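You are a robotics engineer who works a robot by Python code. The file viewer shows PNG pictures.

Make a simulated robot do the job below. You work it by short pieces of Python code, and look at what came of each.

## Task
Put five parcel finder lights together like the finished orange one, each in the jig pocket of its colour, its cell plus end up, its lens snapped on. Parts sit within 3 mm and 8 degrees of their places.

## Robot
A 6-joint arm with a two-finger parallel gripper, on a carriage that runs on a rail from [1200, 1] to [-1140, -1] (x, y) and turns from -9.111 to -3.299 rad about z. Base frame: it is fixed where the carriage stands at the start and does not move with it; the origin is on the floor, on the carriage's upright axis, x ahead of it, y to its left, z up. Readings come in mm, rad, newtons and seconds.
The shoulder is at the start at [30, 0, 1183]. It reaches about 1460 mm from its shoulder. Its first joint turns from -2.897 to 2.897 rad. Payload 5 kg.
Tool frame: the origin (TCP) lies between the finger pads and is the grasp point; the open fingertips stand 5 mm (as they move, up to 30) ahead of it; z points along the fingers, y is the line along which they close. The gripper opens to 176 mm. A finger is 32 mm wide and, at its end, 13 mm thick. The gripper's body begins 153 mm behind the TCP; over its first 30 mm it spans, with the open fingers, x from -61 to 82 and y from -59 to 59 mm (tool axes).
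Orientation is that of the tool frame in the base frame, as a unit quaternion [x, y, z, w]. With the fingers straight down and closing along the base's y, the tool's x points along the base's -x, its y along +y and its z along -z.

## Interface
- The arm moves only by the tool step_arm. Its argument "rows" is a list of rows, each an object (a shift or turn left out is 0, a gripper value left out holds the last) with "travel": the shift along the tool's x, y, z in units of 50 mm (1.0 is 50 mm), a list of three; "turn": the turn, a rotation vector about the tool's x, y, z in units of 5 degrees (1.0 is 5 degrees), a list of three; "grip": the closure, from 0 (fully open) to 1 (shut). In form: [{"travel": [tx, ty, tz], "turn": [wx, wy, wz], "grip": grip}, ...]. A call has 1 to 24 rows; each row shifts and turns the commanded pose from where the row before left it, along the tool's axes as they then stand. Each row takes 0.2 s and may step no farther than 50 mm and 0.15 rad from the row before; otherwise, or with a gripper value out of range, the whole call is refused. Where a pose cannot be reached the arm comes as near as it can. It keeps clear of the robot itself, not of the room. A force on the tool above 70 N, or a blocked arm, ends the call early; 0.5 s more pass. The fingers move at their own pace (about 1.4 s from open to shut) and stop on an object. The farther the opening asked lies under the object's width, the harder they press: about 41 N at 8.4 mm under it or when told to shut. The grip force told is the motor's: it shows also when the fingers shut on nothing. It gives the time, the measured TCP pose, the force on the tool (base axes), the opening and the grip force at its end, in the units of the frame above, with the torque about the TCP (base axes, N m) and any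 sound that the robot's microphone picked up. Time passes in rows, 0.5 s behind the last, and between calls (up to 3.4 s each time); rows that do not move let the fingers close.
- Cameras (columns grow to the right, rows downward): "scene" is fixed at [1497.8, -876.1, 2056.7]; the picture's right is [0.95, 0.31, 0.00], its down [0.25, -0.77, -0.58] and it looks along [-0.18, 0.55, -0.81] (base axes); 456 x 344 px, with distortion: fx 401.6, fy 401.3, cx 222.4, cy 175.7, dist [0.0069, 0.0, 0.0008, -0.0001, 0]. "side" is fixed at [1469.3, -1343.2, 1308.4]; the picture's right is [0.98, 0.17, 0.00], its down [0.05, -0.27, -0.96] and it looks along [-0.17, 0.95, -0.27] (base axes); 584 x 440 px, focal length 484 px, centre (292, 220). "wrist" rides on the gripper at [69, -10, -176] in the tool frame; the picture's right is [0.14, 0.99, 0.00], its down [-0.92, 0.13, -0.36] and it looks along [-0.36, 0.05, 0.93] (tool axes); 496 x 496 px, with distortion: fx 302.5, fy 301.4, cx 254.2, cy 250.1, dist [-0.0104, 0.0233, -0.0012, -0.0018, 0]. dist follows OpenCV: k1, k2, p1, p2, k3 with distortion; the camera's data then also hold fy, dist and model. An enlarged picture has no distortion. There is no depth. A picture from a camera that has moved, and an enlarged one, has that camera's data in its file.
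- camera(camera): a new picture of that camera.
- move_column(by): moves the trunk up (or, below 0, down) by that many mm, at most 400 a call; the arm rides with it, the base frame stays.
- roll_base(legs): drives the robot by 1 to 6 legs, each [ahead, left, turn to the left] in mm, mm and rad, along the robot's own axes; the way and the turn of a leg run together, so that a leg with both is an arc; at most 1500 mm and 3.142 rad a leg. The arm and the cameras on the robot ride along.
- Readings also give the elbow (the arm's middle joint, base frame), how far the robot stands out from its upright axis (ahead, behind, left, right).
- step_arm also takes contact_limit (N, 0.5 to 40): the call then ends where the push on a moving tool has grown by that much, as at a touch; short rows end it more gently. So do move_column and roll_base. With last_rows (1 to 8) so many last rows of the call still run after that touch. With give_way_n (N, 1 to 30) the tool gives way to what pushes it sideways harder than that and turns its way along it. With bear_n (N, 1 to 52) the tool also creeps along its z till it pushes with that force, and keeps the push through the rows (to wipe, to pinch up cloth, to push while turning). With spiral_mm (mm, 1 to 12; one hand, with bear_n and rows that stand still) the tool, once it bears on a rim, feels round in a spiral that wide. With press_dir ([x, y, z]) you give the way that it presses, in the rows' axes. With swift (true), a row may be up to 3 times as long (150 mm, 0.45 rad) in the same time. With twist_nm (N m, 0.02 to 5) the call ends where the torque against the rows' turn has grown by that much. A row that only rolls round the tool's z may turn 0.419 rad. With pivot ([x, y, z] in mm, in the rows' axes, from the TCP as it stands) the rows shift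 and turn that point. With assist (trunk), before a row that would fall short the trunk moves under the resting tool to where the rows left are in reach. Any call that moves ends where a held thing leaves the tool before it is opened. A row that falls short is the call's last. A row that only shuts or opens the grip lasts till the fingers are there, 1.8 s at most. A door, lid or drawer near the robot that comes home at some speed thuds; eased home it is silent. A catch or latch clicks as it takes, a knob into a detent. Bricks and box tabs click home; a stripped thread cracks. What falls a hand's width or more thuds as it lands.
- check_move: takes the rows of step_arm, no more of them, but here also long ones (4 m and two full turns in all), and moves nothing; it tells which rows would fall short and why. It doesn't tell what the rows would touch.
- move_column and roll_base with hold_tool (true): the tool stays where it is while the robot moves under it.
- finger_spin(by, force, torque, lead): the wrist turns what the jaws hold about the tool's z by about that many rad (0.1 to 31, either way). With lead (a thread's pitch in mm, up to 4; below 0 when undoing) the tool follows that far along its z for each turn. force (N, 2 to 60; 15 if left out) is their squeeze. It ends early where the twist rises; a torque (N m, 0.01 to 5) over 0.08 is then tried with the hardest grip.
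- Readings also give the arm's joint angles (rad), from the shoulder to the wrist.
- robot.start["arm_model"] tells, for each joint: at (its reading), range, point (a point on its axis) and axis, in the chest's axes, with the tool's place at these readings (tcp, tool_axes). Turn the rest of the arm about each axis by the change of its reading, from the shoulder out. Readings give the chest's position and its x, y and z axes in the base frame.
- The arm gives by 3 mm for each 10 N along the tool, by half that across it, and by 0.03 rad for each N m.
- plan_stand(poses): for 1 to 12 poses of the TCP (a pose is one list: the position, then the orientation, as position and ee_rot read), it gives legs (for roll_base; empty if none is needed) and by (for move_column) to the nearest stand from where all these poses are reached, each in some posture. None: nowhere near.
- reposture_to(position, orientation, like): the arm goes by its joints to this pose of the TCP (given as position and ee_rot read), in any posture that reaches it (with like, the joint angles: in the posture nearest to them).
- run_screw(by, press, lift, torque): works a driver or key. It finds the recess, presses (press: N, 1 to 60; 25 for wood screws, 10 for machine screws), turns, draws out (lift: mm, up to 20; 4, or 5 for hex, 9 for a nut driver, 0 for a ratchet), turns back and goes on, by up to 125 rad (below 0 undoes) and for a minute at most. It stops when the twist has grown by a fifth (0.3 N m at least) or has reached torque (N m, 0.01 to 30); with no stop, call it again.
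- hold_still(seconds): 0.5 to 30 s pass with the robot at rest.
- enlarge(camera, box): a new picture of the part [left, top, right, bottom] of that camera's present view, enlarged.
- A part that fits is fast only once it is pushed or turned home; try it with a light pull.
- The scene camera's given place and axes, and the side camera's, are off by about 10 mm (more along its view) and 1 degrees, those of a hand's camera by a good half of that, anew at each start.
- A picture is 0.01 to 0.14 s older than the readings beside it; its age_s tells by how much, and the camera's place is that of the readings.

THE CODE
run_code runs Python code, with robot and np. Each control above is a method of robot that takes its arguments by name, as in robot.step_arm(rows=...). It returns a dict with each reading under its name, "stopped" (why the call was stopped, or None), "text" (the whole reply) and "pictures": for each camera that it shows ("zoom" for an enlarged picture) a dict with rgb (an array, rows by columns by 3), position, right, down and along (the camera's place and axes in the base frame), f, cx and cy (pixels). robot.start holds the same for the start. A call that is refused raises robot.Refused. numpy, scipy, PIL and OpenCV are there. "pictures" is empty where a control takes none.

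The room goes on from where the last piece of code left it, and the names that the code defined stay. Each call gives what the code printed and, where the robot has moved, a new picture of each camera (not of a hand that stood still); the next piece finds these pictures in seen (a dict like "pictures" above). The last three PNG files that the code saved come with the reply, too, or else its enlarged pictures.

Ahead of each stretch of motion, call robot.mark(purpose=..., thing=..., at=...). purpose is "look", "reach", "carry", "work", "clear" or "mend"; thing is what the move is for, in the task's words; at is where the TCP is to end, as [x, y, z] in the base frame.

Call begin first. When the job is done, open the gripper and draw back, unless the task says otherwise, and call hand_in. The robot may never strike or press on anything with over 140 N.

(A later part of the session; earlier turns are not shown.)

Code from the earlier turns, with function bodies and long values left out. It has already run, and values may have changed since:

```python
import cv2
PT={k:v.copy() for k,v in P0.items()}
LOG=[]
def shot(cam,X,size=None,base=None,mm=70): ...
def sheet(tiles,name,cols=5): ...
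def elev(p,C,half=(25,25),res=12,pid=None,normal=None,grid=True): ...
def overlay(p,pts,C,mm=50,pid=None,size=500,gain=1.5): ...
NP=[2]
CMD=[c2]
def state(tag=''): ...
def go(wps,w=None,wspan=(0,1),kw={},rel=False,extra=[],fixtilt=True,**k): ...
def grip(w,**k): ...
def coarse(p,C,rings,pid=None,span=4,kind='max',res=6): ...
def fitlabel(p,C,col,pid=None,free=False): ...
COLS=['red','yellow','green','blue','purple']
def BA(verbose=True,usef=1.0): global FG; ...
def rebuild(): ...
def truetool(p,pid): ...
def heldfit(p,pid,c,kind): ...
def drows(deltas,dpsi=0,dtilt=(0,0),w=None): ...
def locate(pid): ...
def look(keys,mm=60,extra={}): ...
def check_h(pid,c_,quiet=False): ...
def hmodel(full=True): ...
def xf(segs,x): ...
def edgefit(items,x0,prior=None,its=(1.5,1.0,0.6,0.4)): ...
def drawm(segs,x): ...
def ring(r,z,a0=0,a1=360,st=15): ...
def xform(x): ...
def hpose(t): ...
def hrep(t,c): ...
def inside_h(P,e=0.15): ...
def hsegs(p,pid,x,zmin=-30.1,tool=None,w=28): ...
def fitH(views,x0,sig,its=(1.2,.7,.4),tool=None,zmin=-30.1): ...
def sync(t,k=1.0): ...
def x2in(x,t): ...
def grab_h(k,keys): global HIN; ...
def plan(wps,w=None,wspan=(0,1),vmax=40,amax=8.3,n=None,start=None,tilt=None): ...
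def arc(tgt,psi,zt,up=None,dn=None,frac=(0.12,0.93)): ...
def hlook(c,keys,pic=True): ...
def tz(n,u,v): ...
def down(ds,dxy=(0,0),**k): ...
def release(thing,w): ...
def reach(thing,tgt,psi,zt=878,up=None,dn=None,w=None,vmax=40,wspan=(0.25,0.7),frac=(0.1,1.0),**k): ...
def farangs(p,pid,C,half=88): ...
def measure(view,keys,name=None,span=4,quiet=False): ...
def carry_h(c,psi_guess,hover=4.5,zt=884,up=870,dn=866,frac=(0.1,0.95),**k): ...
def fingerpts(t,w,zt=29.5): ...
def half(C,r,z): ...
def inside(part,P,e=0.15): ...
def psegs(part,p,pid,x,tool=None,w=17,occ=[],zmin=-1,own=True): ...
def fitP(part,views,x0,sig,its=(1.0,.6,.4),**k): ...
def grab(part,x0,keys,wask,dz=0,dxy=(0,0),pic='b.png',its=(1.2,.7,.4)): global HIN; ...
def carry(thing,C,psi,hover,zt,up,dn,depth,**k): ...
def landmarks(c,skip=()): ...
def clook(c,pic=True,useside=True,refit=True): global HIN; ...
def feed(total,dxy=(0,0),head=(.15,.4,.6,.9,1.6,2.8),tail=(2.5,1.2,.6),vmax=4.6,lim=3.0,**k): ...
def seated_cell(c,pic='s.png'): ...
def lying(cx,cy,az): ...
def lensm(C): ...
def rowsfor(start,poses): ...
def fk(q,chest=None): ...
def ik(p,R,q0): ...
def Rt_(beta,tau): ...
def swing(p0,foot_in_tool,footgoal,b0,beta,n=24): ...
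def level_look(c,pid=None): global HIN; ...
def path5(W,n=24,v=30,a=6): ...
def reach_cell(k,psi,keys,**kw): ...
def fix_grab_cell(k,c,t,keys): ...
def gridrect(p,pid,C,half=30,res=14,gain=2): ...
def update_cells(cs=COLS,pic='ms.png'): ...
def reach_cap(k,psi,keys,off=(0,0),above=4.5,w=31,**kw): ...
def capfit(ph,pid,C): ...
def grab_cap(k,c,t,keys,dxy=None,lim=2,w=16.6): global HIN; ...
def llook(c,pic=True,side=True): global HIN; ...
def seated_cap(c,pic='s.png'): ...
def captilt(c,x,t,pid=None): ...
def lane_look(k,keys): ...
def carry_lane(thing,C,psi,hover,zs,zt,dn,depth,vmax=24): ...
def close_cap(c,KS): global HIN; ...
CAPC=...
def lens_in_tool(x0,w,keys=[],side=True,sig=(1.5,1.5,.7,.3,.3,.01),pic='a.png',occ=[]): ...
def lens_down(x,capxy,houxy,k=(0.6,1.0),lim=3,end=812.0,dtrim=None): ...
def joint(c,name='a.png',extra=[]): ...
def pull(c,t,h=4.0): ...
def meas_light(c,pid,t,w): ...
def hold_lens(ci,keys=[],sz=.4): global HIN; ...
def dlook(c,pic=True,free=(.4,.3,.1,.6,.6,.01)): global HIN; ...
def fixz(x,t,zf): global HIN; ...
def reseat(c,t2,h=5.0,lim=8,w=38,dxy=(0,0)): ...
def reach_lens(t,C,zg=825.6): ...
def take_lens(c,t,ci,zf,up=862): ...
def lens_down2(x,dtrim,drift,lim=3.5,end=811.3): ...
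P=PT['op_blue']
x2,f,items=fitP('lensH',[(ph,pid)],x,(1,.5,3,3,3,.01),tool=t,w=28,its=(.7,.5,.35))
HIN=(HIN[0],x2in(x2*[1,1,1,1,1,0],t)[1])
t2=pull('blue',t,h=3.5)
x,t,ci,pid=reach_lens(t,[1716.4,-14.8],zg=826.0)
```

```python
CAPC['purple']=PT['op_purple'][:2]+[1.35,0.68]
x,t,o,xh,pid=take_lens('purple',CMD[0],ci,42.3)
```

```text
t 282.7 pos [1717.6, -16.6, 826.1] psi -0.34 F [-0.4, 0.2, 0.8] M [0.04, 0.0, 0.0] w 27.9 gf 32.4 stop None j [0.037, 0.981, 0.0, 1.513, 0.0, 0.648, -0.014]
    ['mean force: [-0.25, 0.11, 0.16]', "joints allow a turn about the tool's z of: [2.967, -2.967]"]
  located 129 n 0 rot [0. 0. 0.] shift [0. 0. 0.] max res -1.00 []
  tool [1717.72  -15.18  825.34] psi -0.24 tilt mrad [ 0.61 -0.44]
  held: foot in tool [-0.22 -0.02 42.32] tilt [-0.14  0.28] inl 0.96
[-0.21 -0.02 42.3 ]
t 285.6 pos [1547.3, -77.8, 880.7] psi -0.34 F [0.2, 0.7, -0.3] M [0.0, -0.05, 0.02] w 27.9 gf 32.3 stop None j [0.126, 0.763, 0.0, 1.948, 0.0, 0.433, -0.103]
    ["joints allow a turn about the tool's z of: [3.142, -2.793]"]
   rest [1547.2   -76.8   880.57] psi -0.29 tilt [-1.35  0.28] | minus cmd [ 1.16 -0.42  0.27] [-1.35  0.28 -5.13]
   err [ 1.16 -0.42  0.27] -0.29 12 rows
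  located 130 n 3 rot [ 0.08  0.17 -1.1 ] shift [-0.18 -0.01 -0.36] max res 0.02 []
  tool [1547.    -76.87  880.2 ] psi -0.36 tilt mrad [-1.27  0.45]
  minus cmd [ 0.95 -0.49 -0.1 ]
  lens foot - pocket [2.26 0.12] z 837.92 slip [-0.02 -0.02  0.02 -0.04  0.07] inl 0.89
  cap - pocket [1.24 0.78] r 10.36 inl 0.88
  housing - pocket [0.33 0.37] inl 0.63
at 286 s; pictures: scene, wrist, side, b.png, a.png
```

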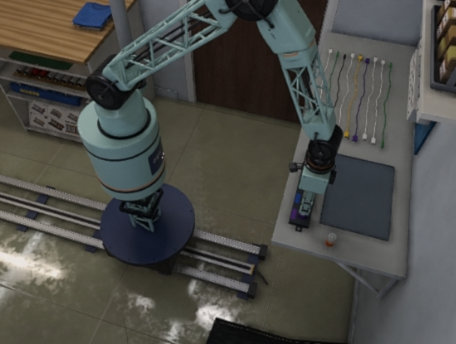

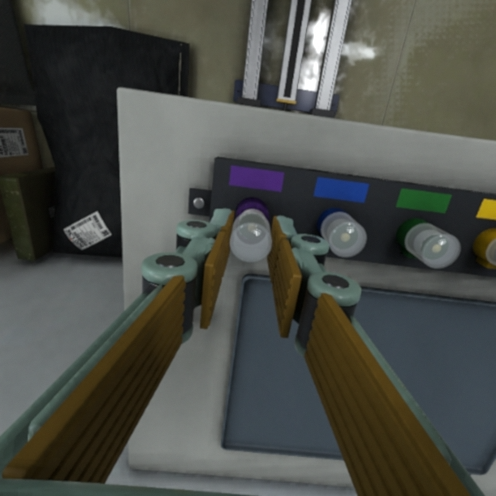

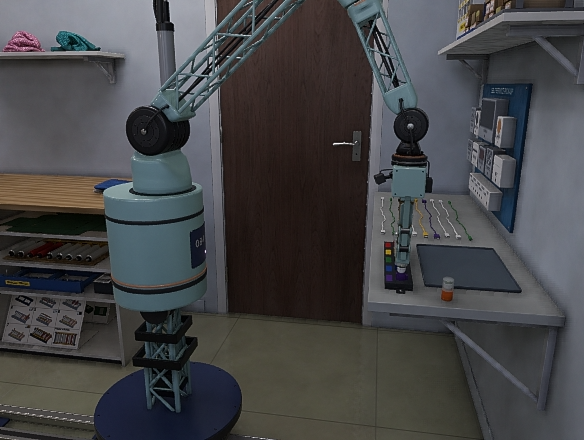

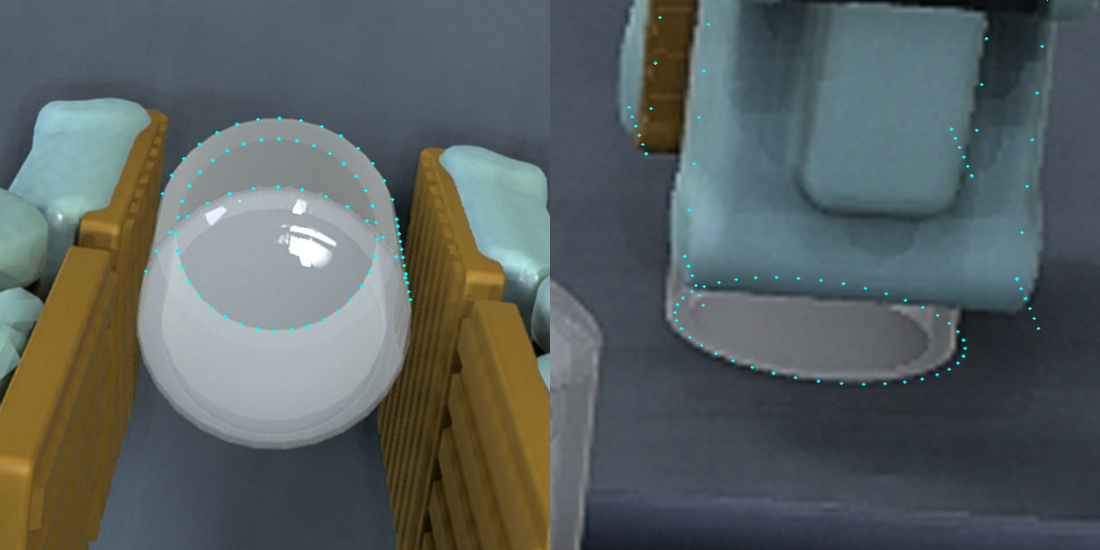

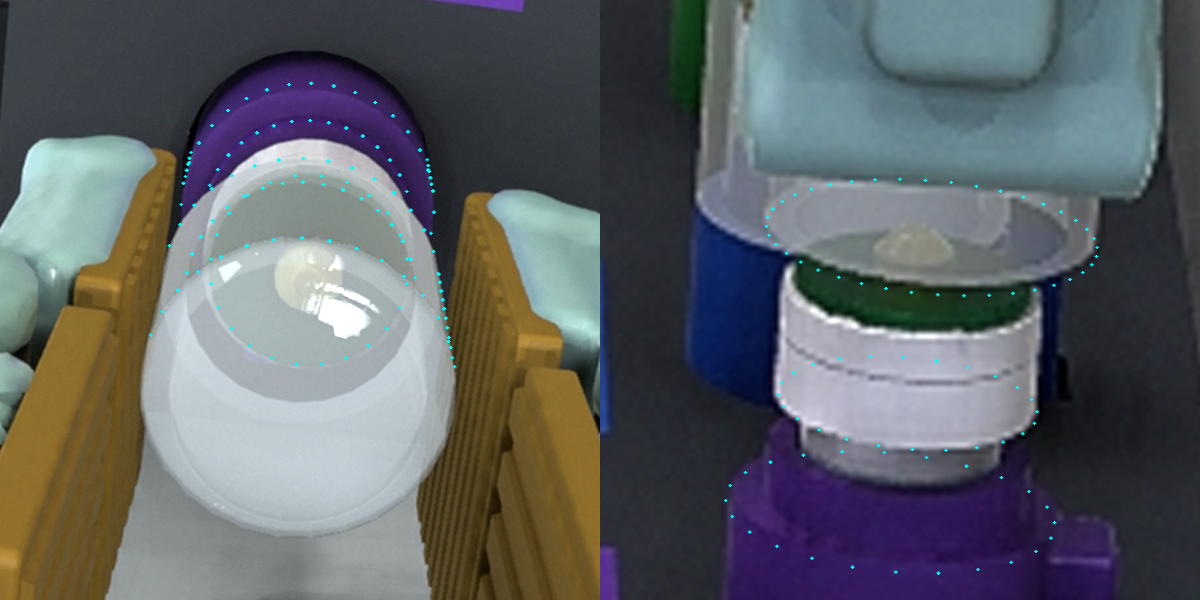

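```python
r=lens_down2(x,(-0.15,0.1),(-0.35,-0.25))
x,t,o,xh,pid=dlook('purple')
```

```text
t 289.7 pos [1544.2, -77.2, 855.8] psi -0.34 F [0.2, -0.2, 2.3] M [0.02, 0.02, -0.02] w 27.9 gf 32.1 stop None j [0.126, 0.796, 0.0, 1.953, 0.0, 0.393, -0.105]
    ["joints allow a turn about the tool's z of: [3.142, -2.793]", 'heard: snap']
  located 131 n 3 rot [ 0.16 -0.32 -1.89] shift [ 0.58  0.46 -0.31] max res 0.02 []
  tool [1545.01  -76.57  854.83] psi -0.38 tilt mrad [-1.57  0.73]
  minus cmd [-0.53 -0.05  1.15]
  lens foot - pocket [0.26 0.41] z 812.56 slip [-0.02 -0.01  0.03  0.01  0.18] inl 0.96
  cap - pocket [0.71 0.83] r 10.26 inl 0.90
at 290 s; pictures: scene, wrist, side, a.png
```

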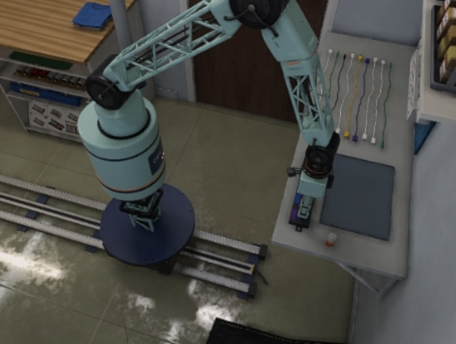

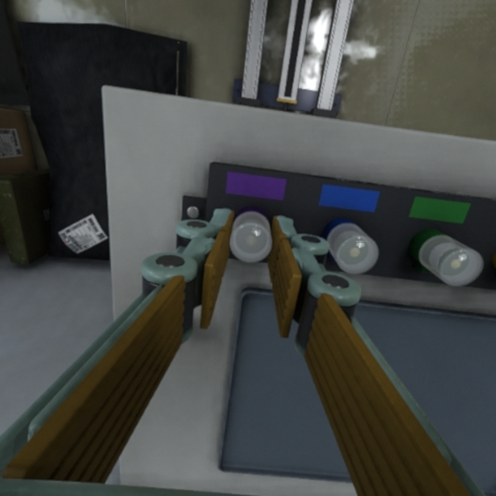

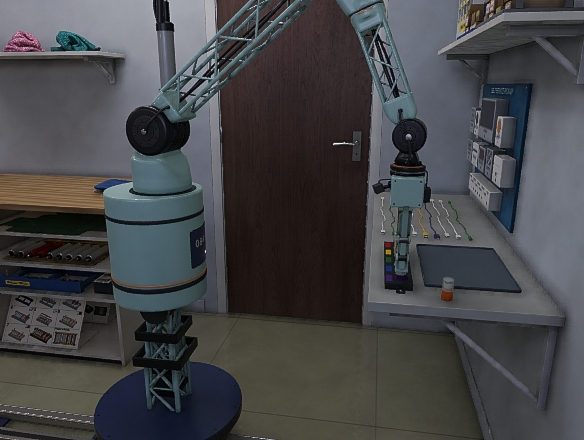

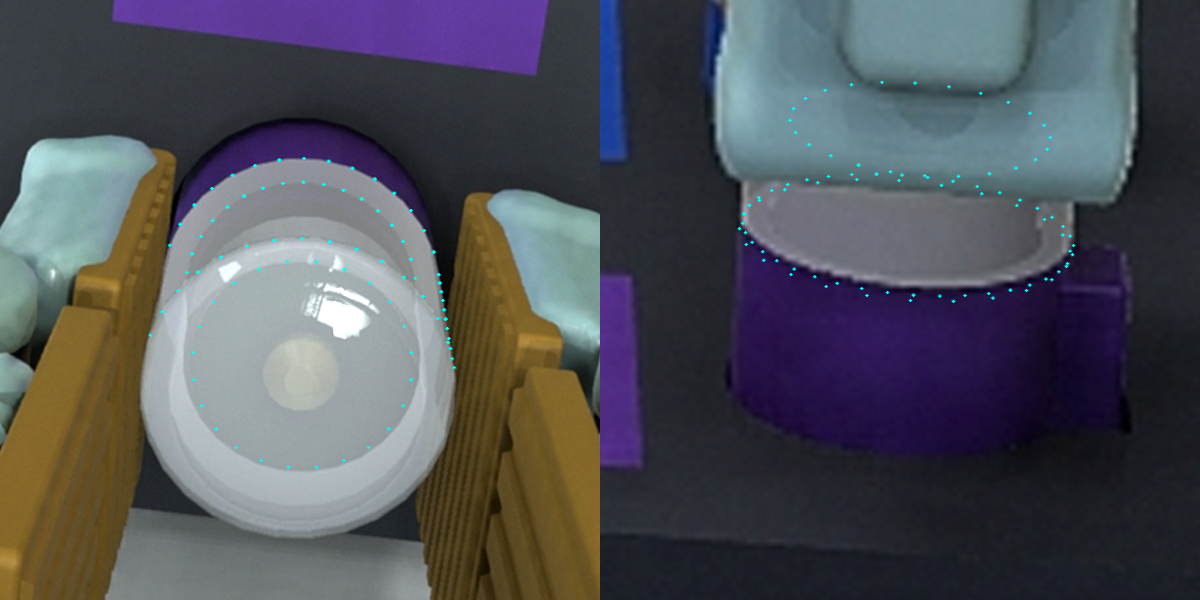

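```python
t2=pull('purple',t,h=4.0)
```

```text
t 290.7 pos [1545.7, -76.4, 857.5] psi -0.34 F [-0.1, -0.2, 0.3] M [-0.04, -0.03, 0.02] w 27.9 gf 32.0 stop None j [0.126, 0.792, 0.0, 1.951, -0.002, 0.398, -0.101]
    ["joints allow a turn about the tool's z of: [3.142, -2.793]"]
  located 132 n 3 rot [-0.45 -0.35 -0.42] shift [ 0.7  -0.41 -0.54] max res 0.01 []
  tool [1545.86  -76.3   858.12] psi -0.37 tilt mrad [-3.11  1.67]
  rose [0.85 0.27 3.29]
at 291 s; pictures: scene, wrist, side, a.png
```

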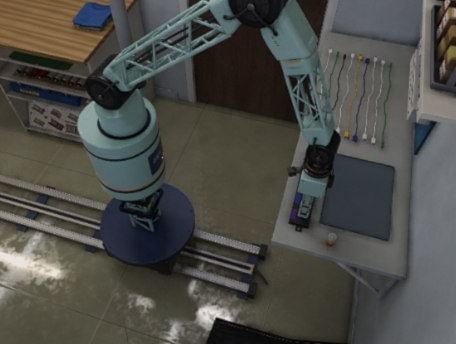

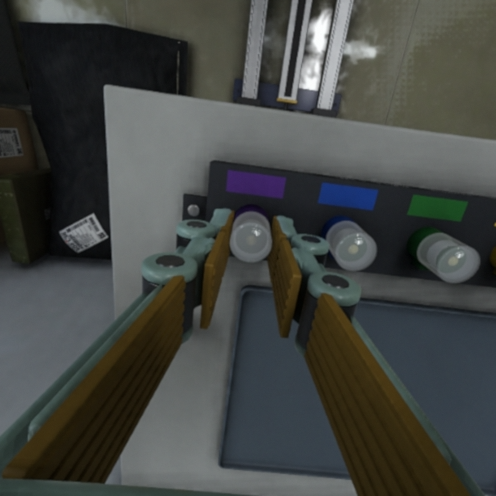

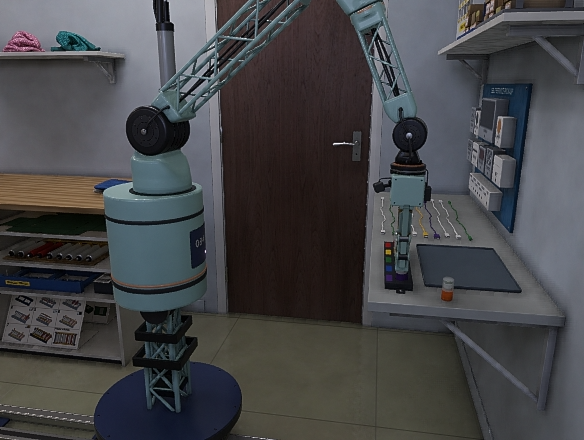

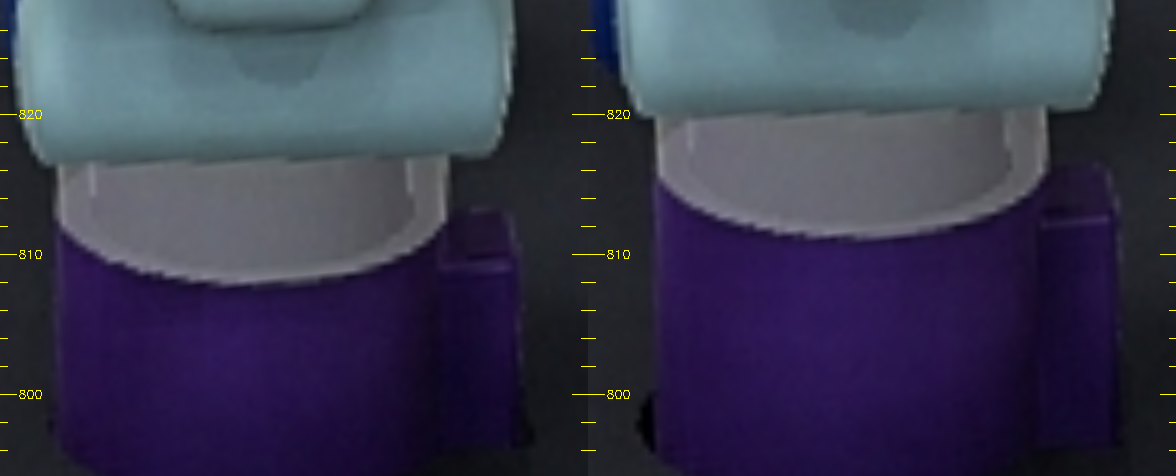

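```python
t=reseat('purple',t2,h=3.3,dxy=(-0.3,-0.15))
CMD[0]=t;p=t[0]
robot.mark(purpose='clear',thing='finished lights',at=[1490.0,-40.0,985.0])
go([[p[0]-1,p[1],886,0],[1522,-62,945,0],[1490,-40,985,0]],vmax=30,w=120,wspan=(0.45,1.0))
```

```text
t 292.7 pos [1545.3, -77.2, 855.4] psi -0.34 F [-0.5, 0.1, 1.1] M [0.0, -0.01, -0.02] w 27.9 gf 32.1 stop stopped in row 8: the force on the tool changed by as much as was asked; the commanded pose now lies on the row's line, as far along as the tool got j [0.126, 0.796, 0.0, 1.953, 0.0, 0.393, -0.103]
    ["joints allow a turn about the tool's z of: [3.142, -2.793]", "stopped in row 8: the force on the tool changed by as much as was asked; the commanded pose now lies on the row's line, as far along as the tool got"]
  located 133 n 3 rot [ 1.06 -0.29 -0.52] shift [0.46 0.98 0.03] max res 0.03 []
  tool [1545.54  -76.6   854.82] psi -0.38 tilt mrad [-1.26 -0.07]
  sank [-0.33 -0.3  -3.3 ] lens foot z 812.52
t 293.4 pos [1545.3, -77.2, 855.4] psi -0.34 F [-0.2, -1.1, 0.0] M [-0.01, 0.01, -0.01] w 37.4 gf 0.1 stop None j [0.126, 0.796, 0.0, 1.953, 0.0, 0.393, -0.103]
    ['mean force: [-0.12, 0.23, 0.28]', "joints allow a turn about the tool's z of: [3.142, -2.793]"]
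  located 134 n 3 rot [ 1.04 -0.29 -0.45] shift [0.45 0.97 0.04] max res 0.03 []
t 295.6 pos [1488.6, -41.1, 983.1] psi 0.23 F [-0.5, -0.2, 0.2] M [-0.02, -0.06, -0.02] w 119.7 gf 0.0 stop None j [0.08, 0.571, 0.0, 2.063, 0.002, 0.504, -0.07]
    ["joints allow a turn about the tool's z of: [2.967, -2.793]"]
   rest [1489.53  -40.39  984.54] psi 0.23 tilt [-0.4  -2.11] | minus cmd [-0.47 -0.39 -0.46] [-0.4  -2.11  4.05]
   err [-0.47 -0.39 -0.46] 0.23 9 rows
at 296 s; pictures: scene, wrist, side, a.png
```

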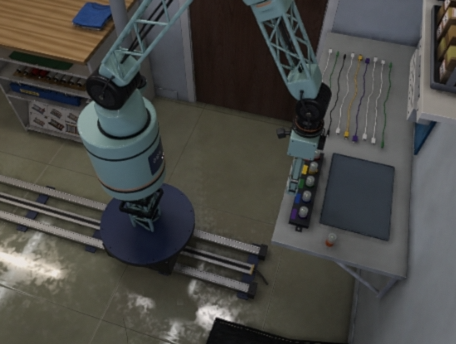

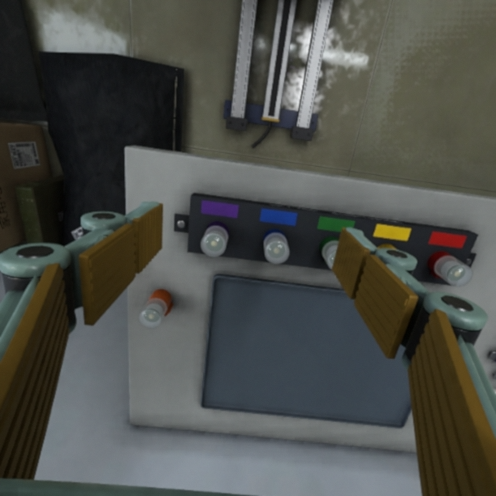

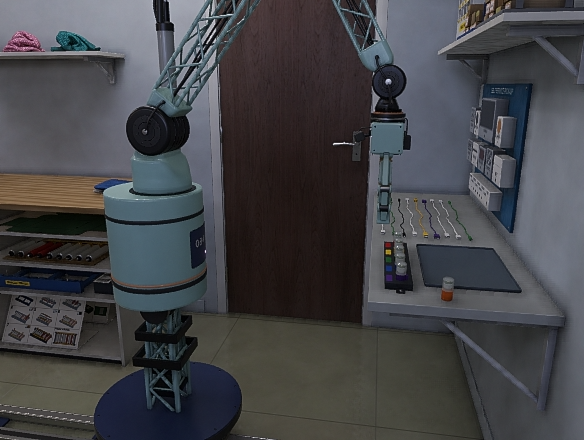

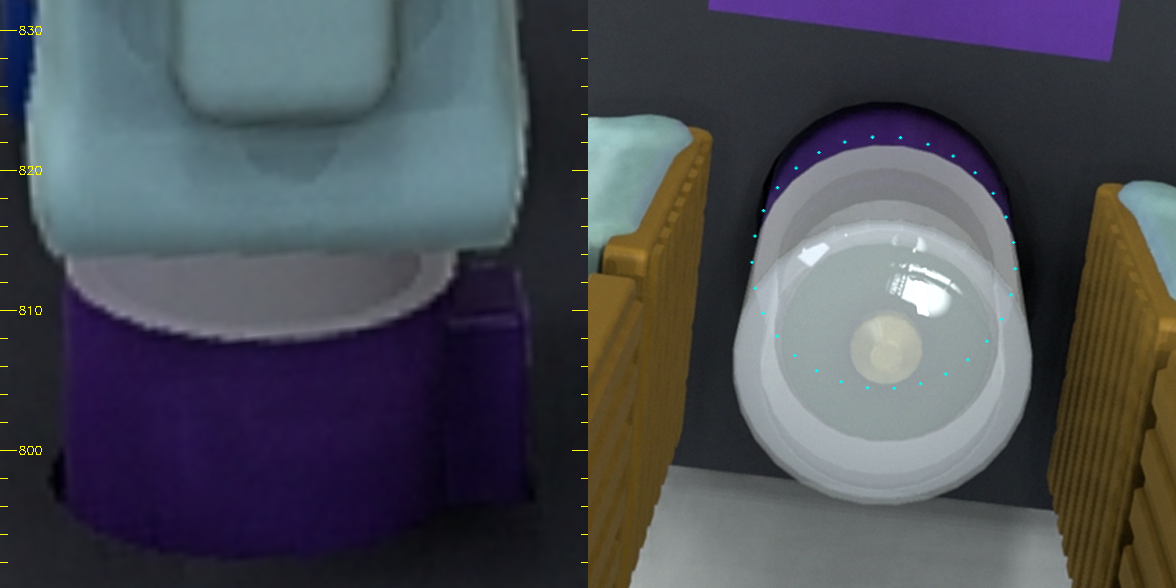

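```python
T=[];T2=[]
items=[(c,PT['op_'+c][:2],788.2) for c in COLS]+[('orange',np.array([1659.6,-148]),780.2)]
for c,xy,z0 in items:
    C=np.r_[xy,z0+34];T.append(elev(shot('side',C,mm=100),C+[2,0,0],(22,34),7))
    sc=shot('scene',C,mm=90);T2.append(cv2.resize(overlay(sc,[],C,76,size=476,gain=1.6)[:,84:392],(308,476)))
sheet(T+T2,'a.png',6)
b=robot.camera(camera='scene')['pictures']['scene']['rgb'];s0=robot.start['pictures']['scene']['rgb']
b2=robot.camera(camera='side')['pictures']['side']['rgb'];s2=robot.start['pictures']['side']['rgb']
big=lambda im,box:cv2.resize(im[box[1]:box[3],box[0]:box[2]],(640,640),interpolation=cv2.INTER_CUBIC)
sheet([big(s0,(236,40,456,260)),big(b,(236,40,456,260)),big(s2,(354,100,584,330)),big(b2,(354,100,584,330))],'b.png',2)
print([ (r['time'],l) for r in LOG for l in r['text'].split('\n') if 'heard' in l])
```

```text
[(230.0, 'heard: snap'), (245.6, 'heard: snap'), (262.4, 'heard: snap'), (275.7, 'heard: snap'), (289.7, 'heard: snap')]
at 296 s; pictures: a.png, b.png
```

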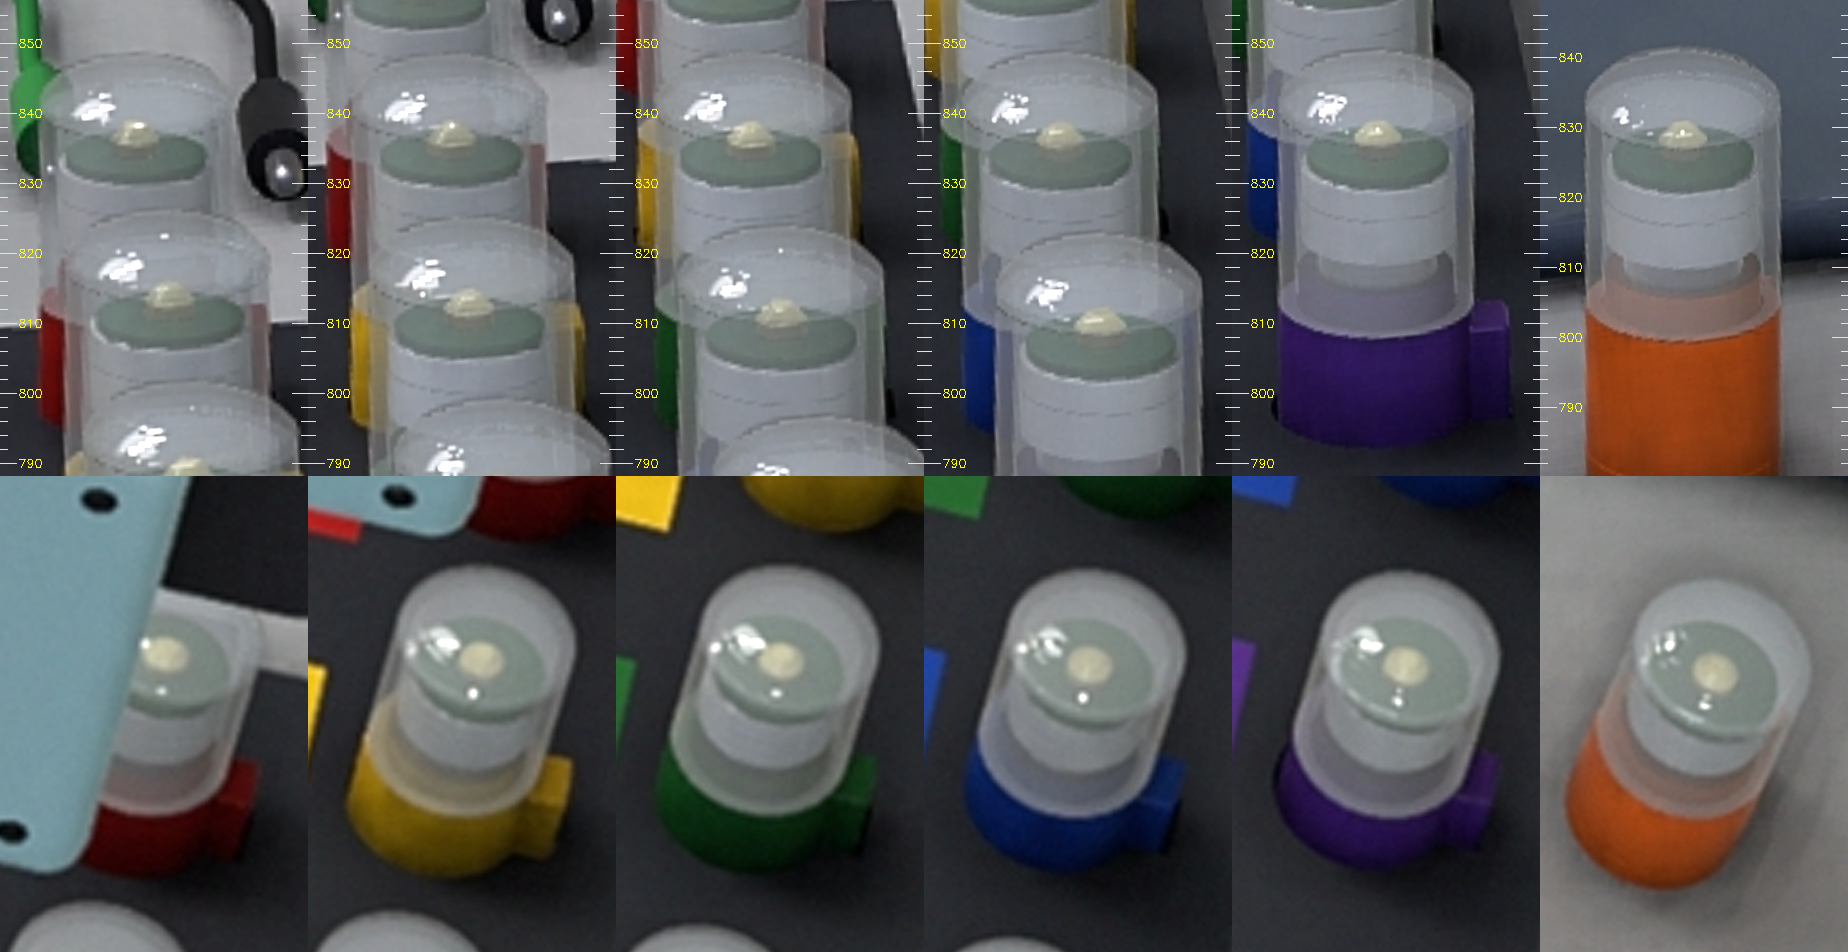

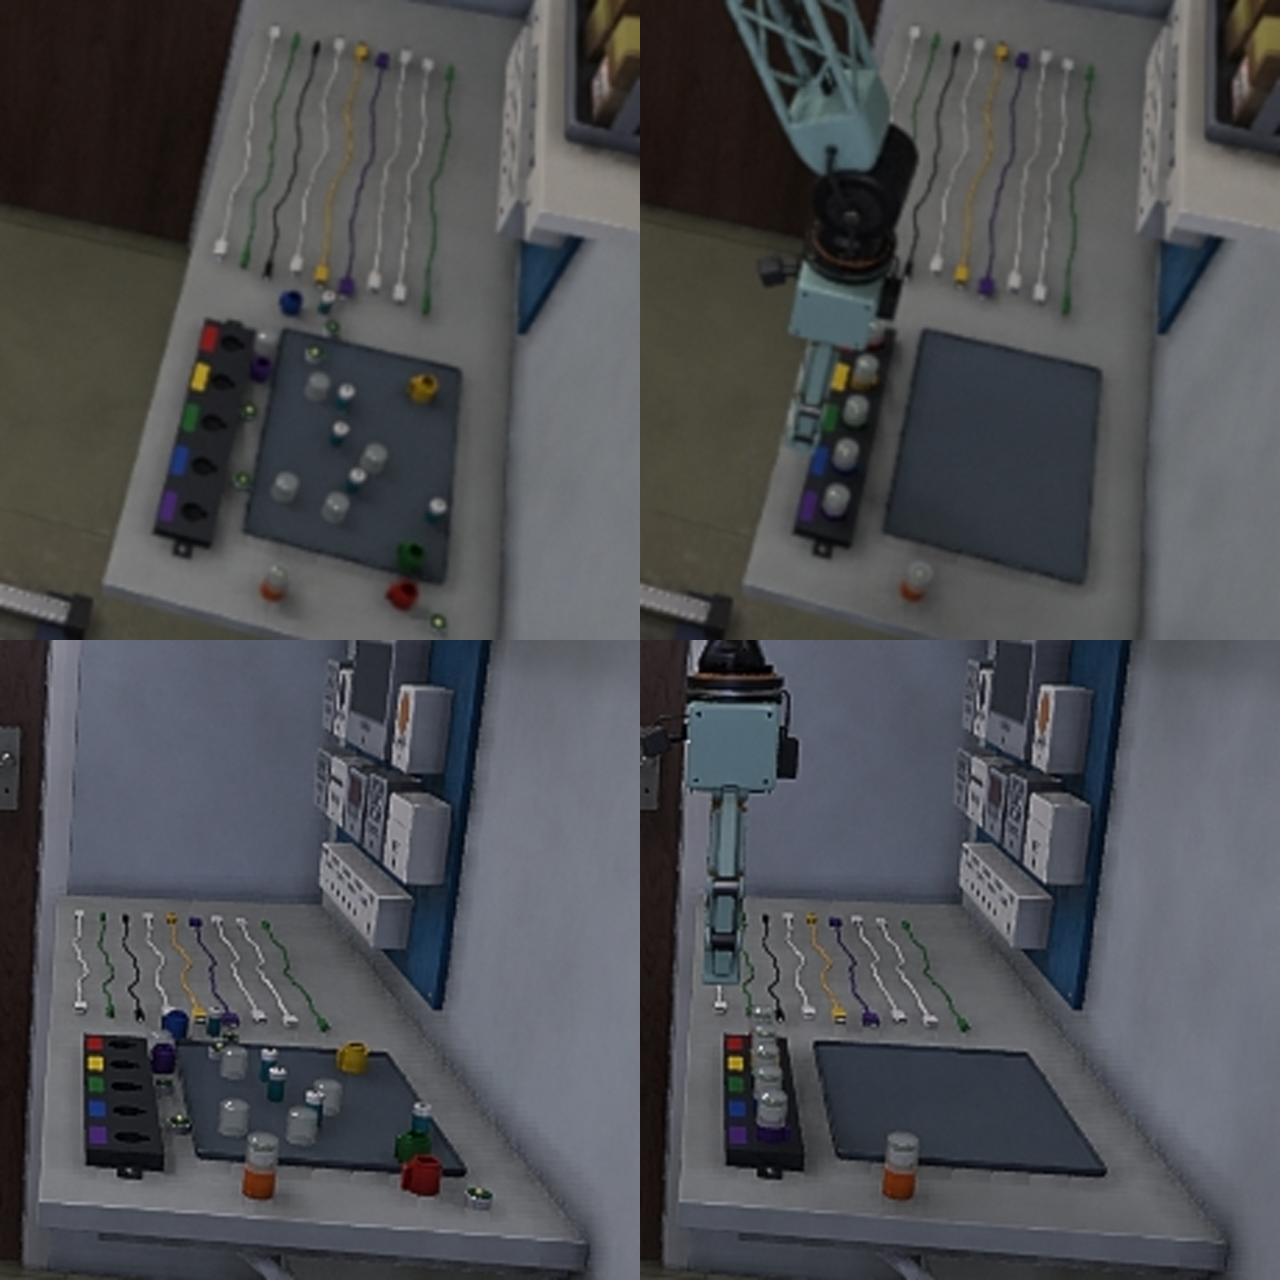

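Request:
hand_in()

```text
Handed in.
```

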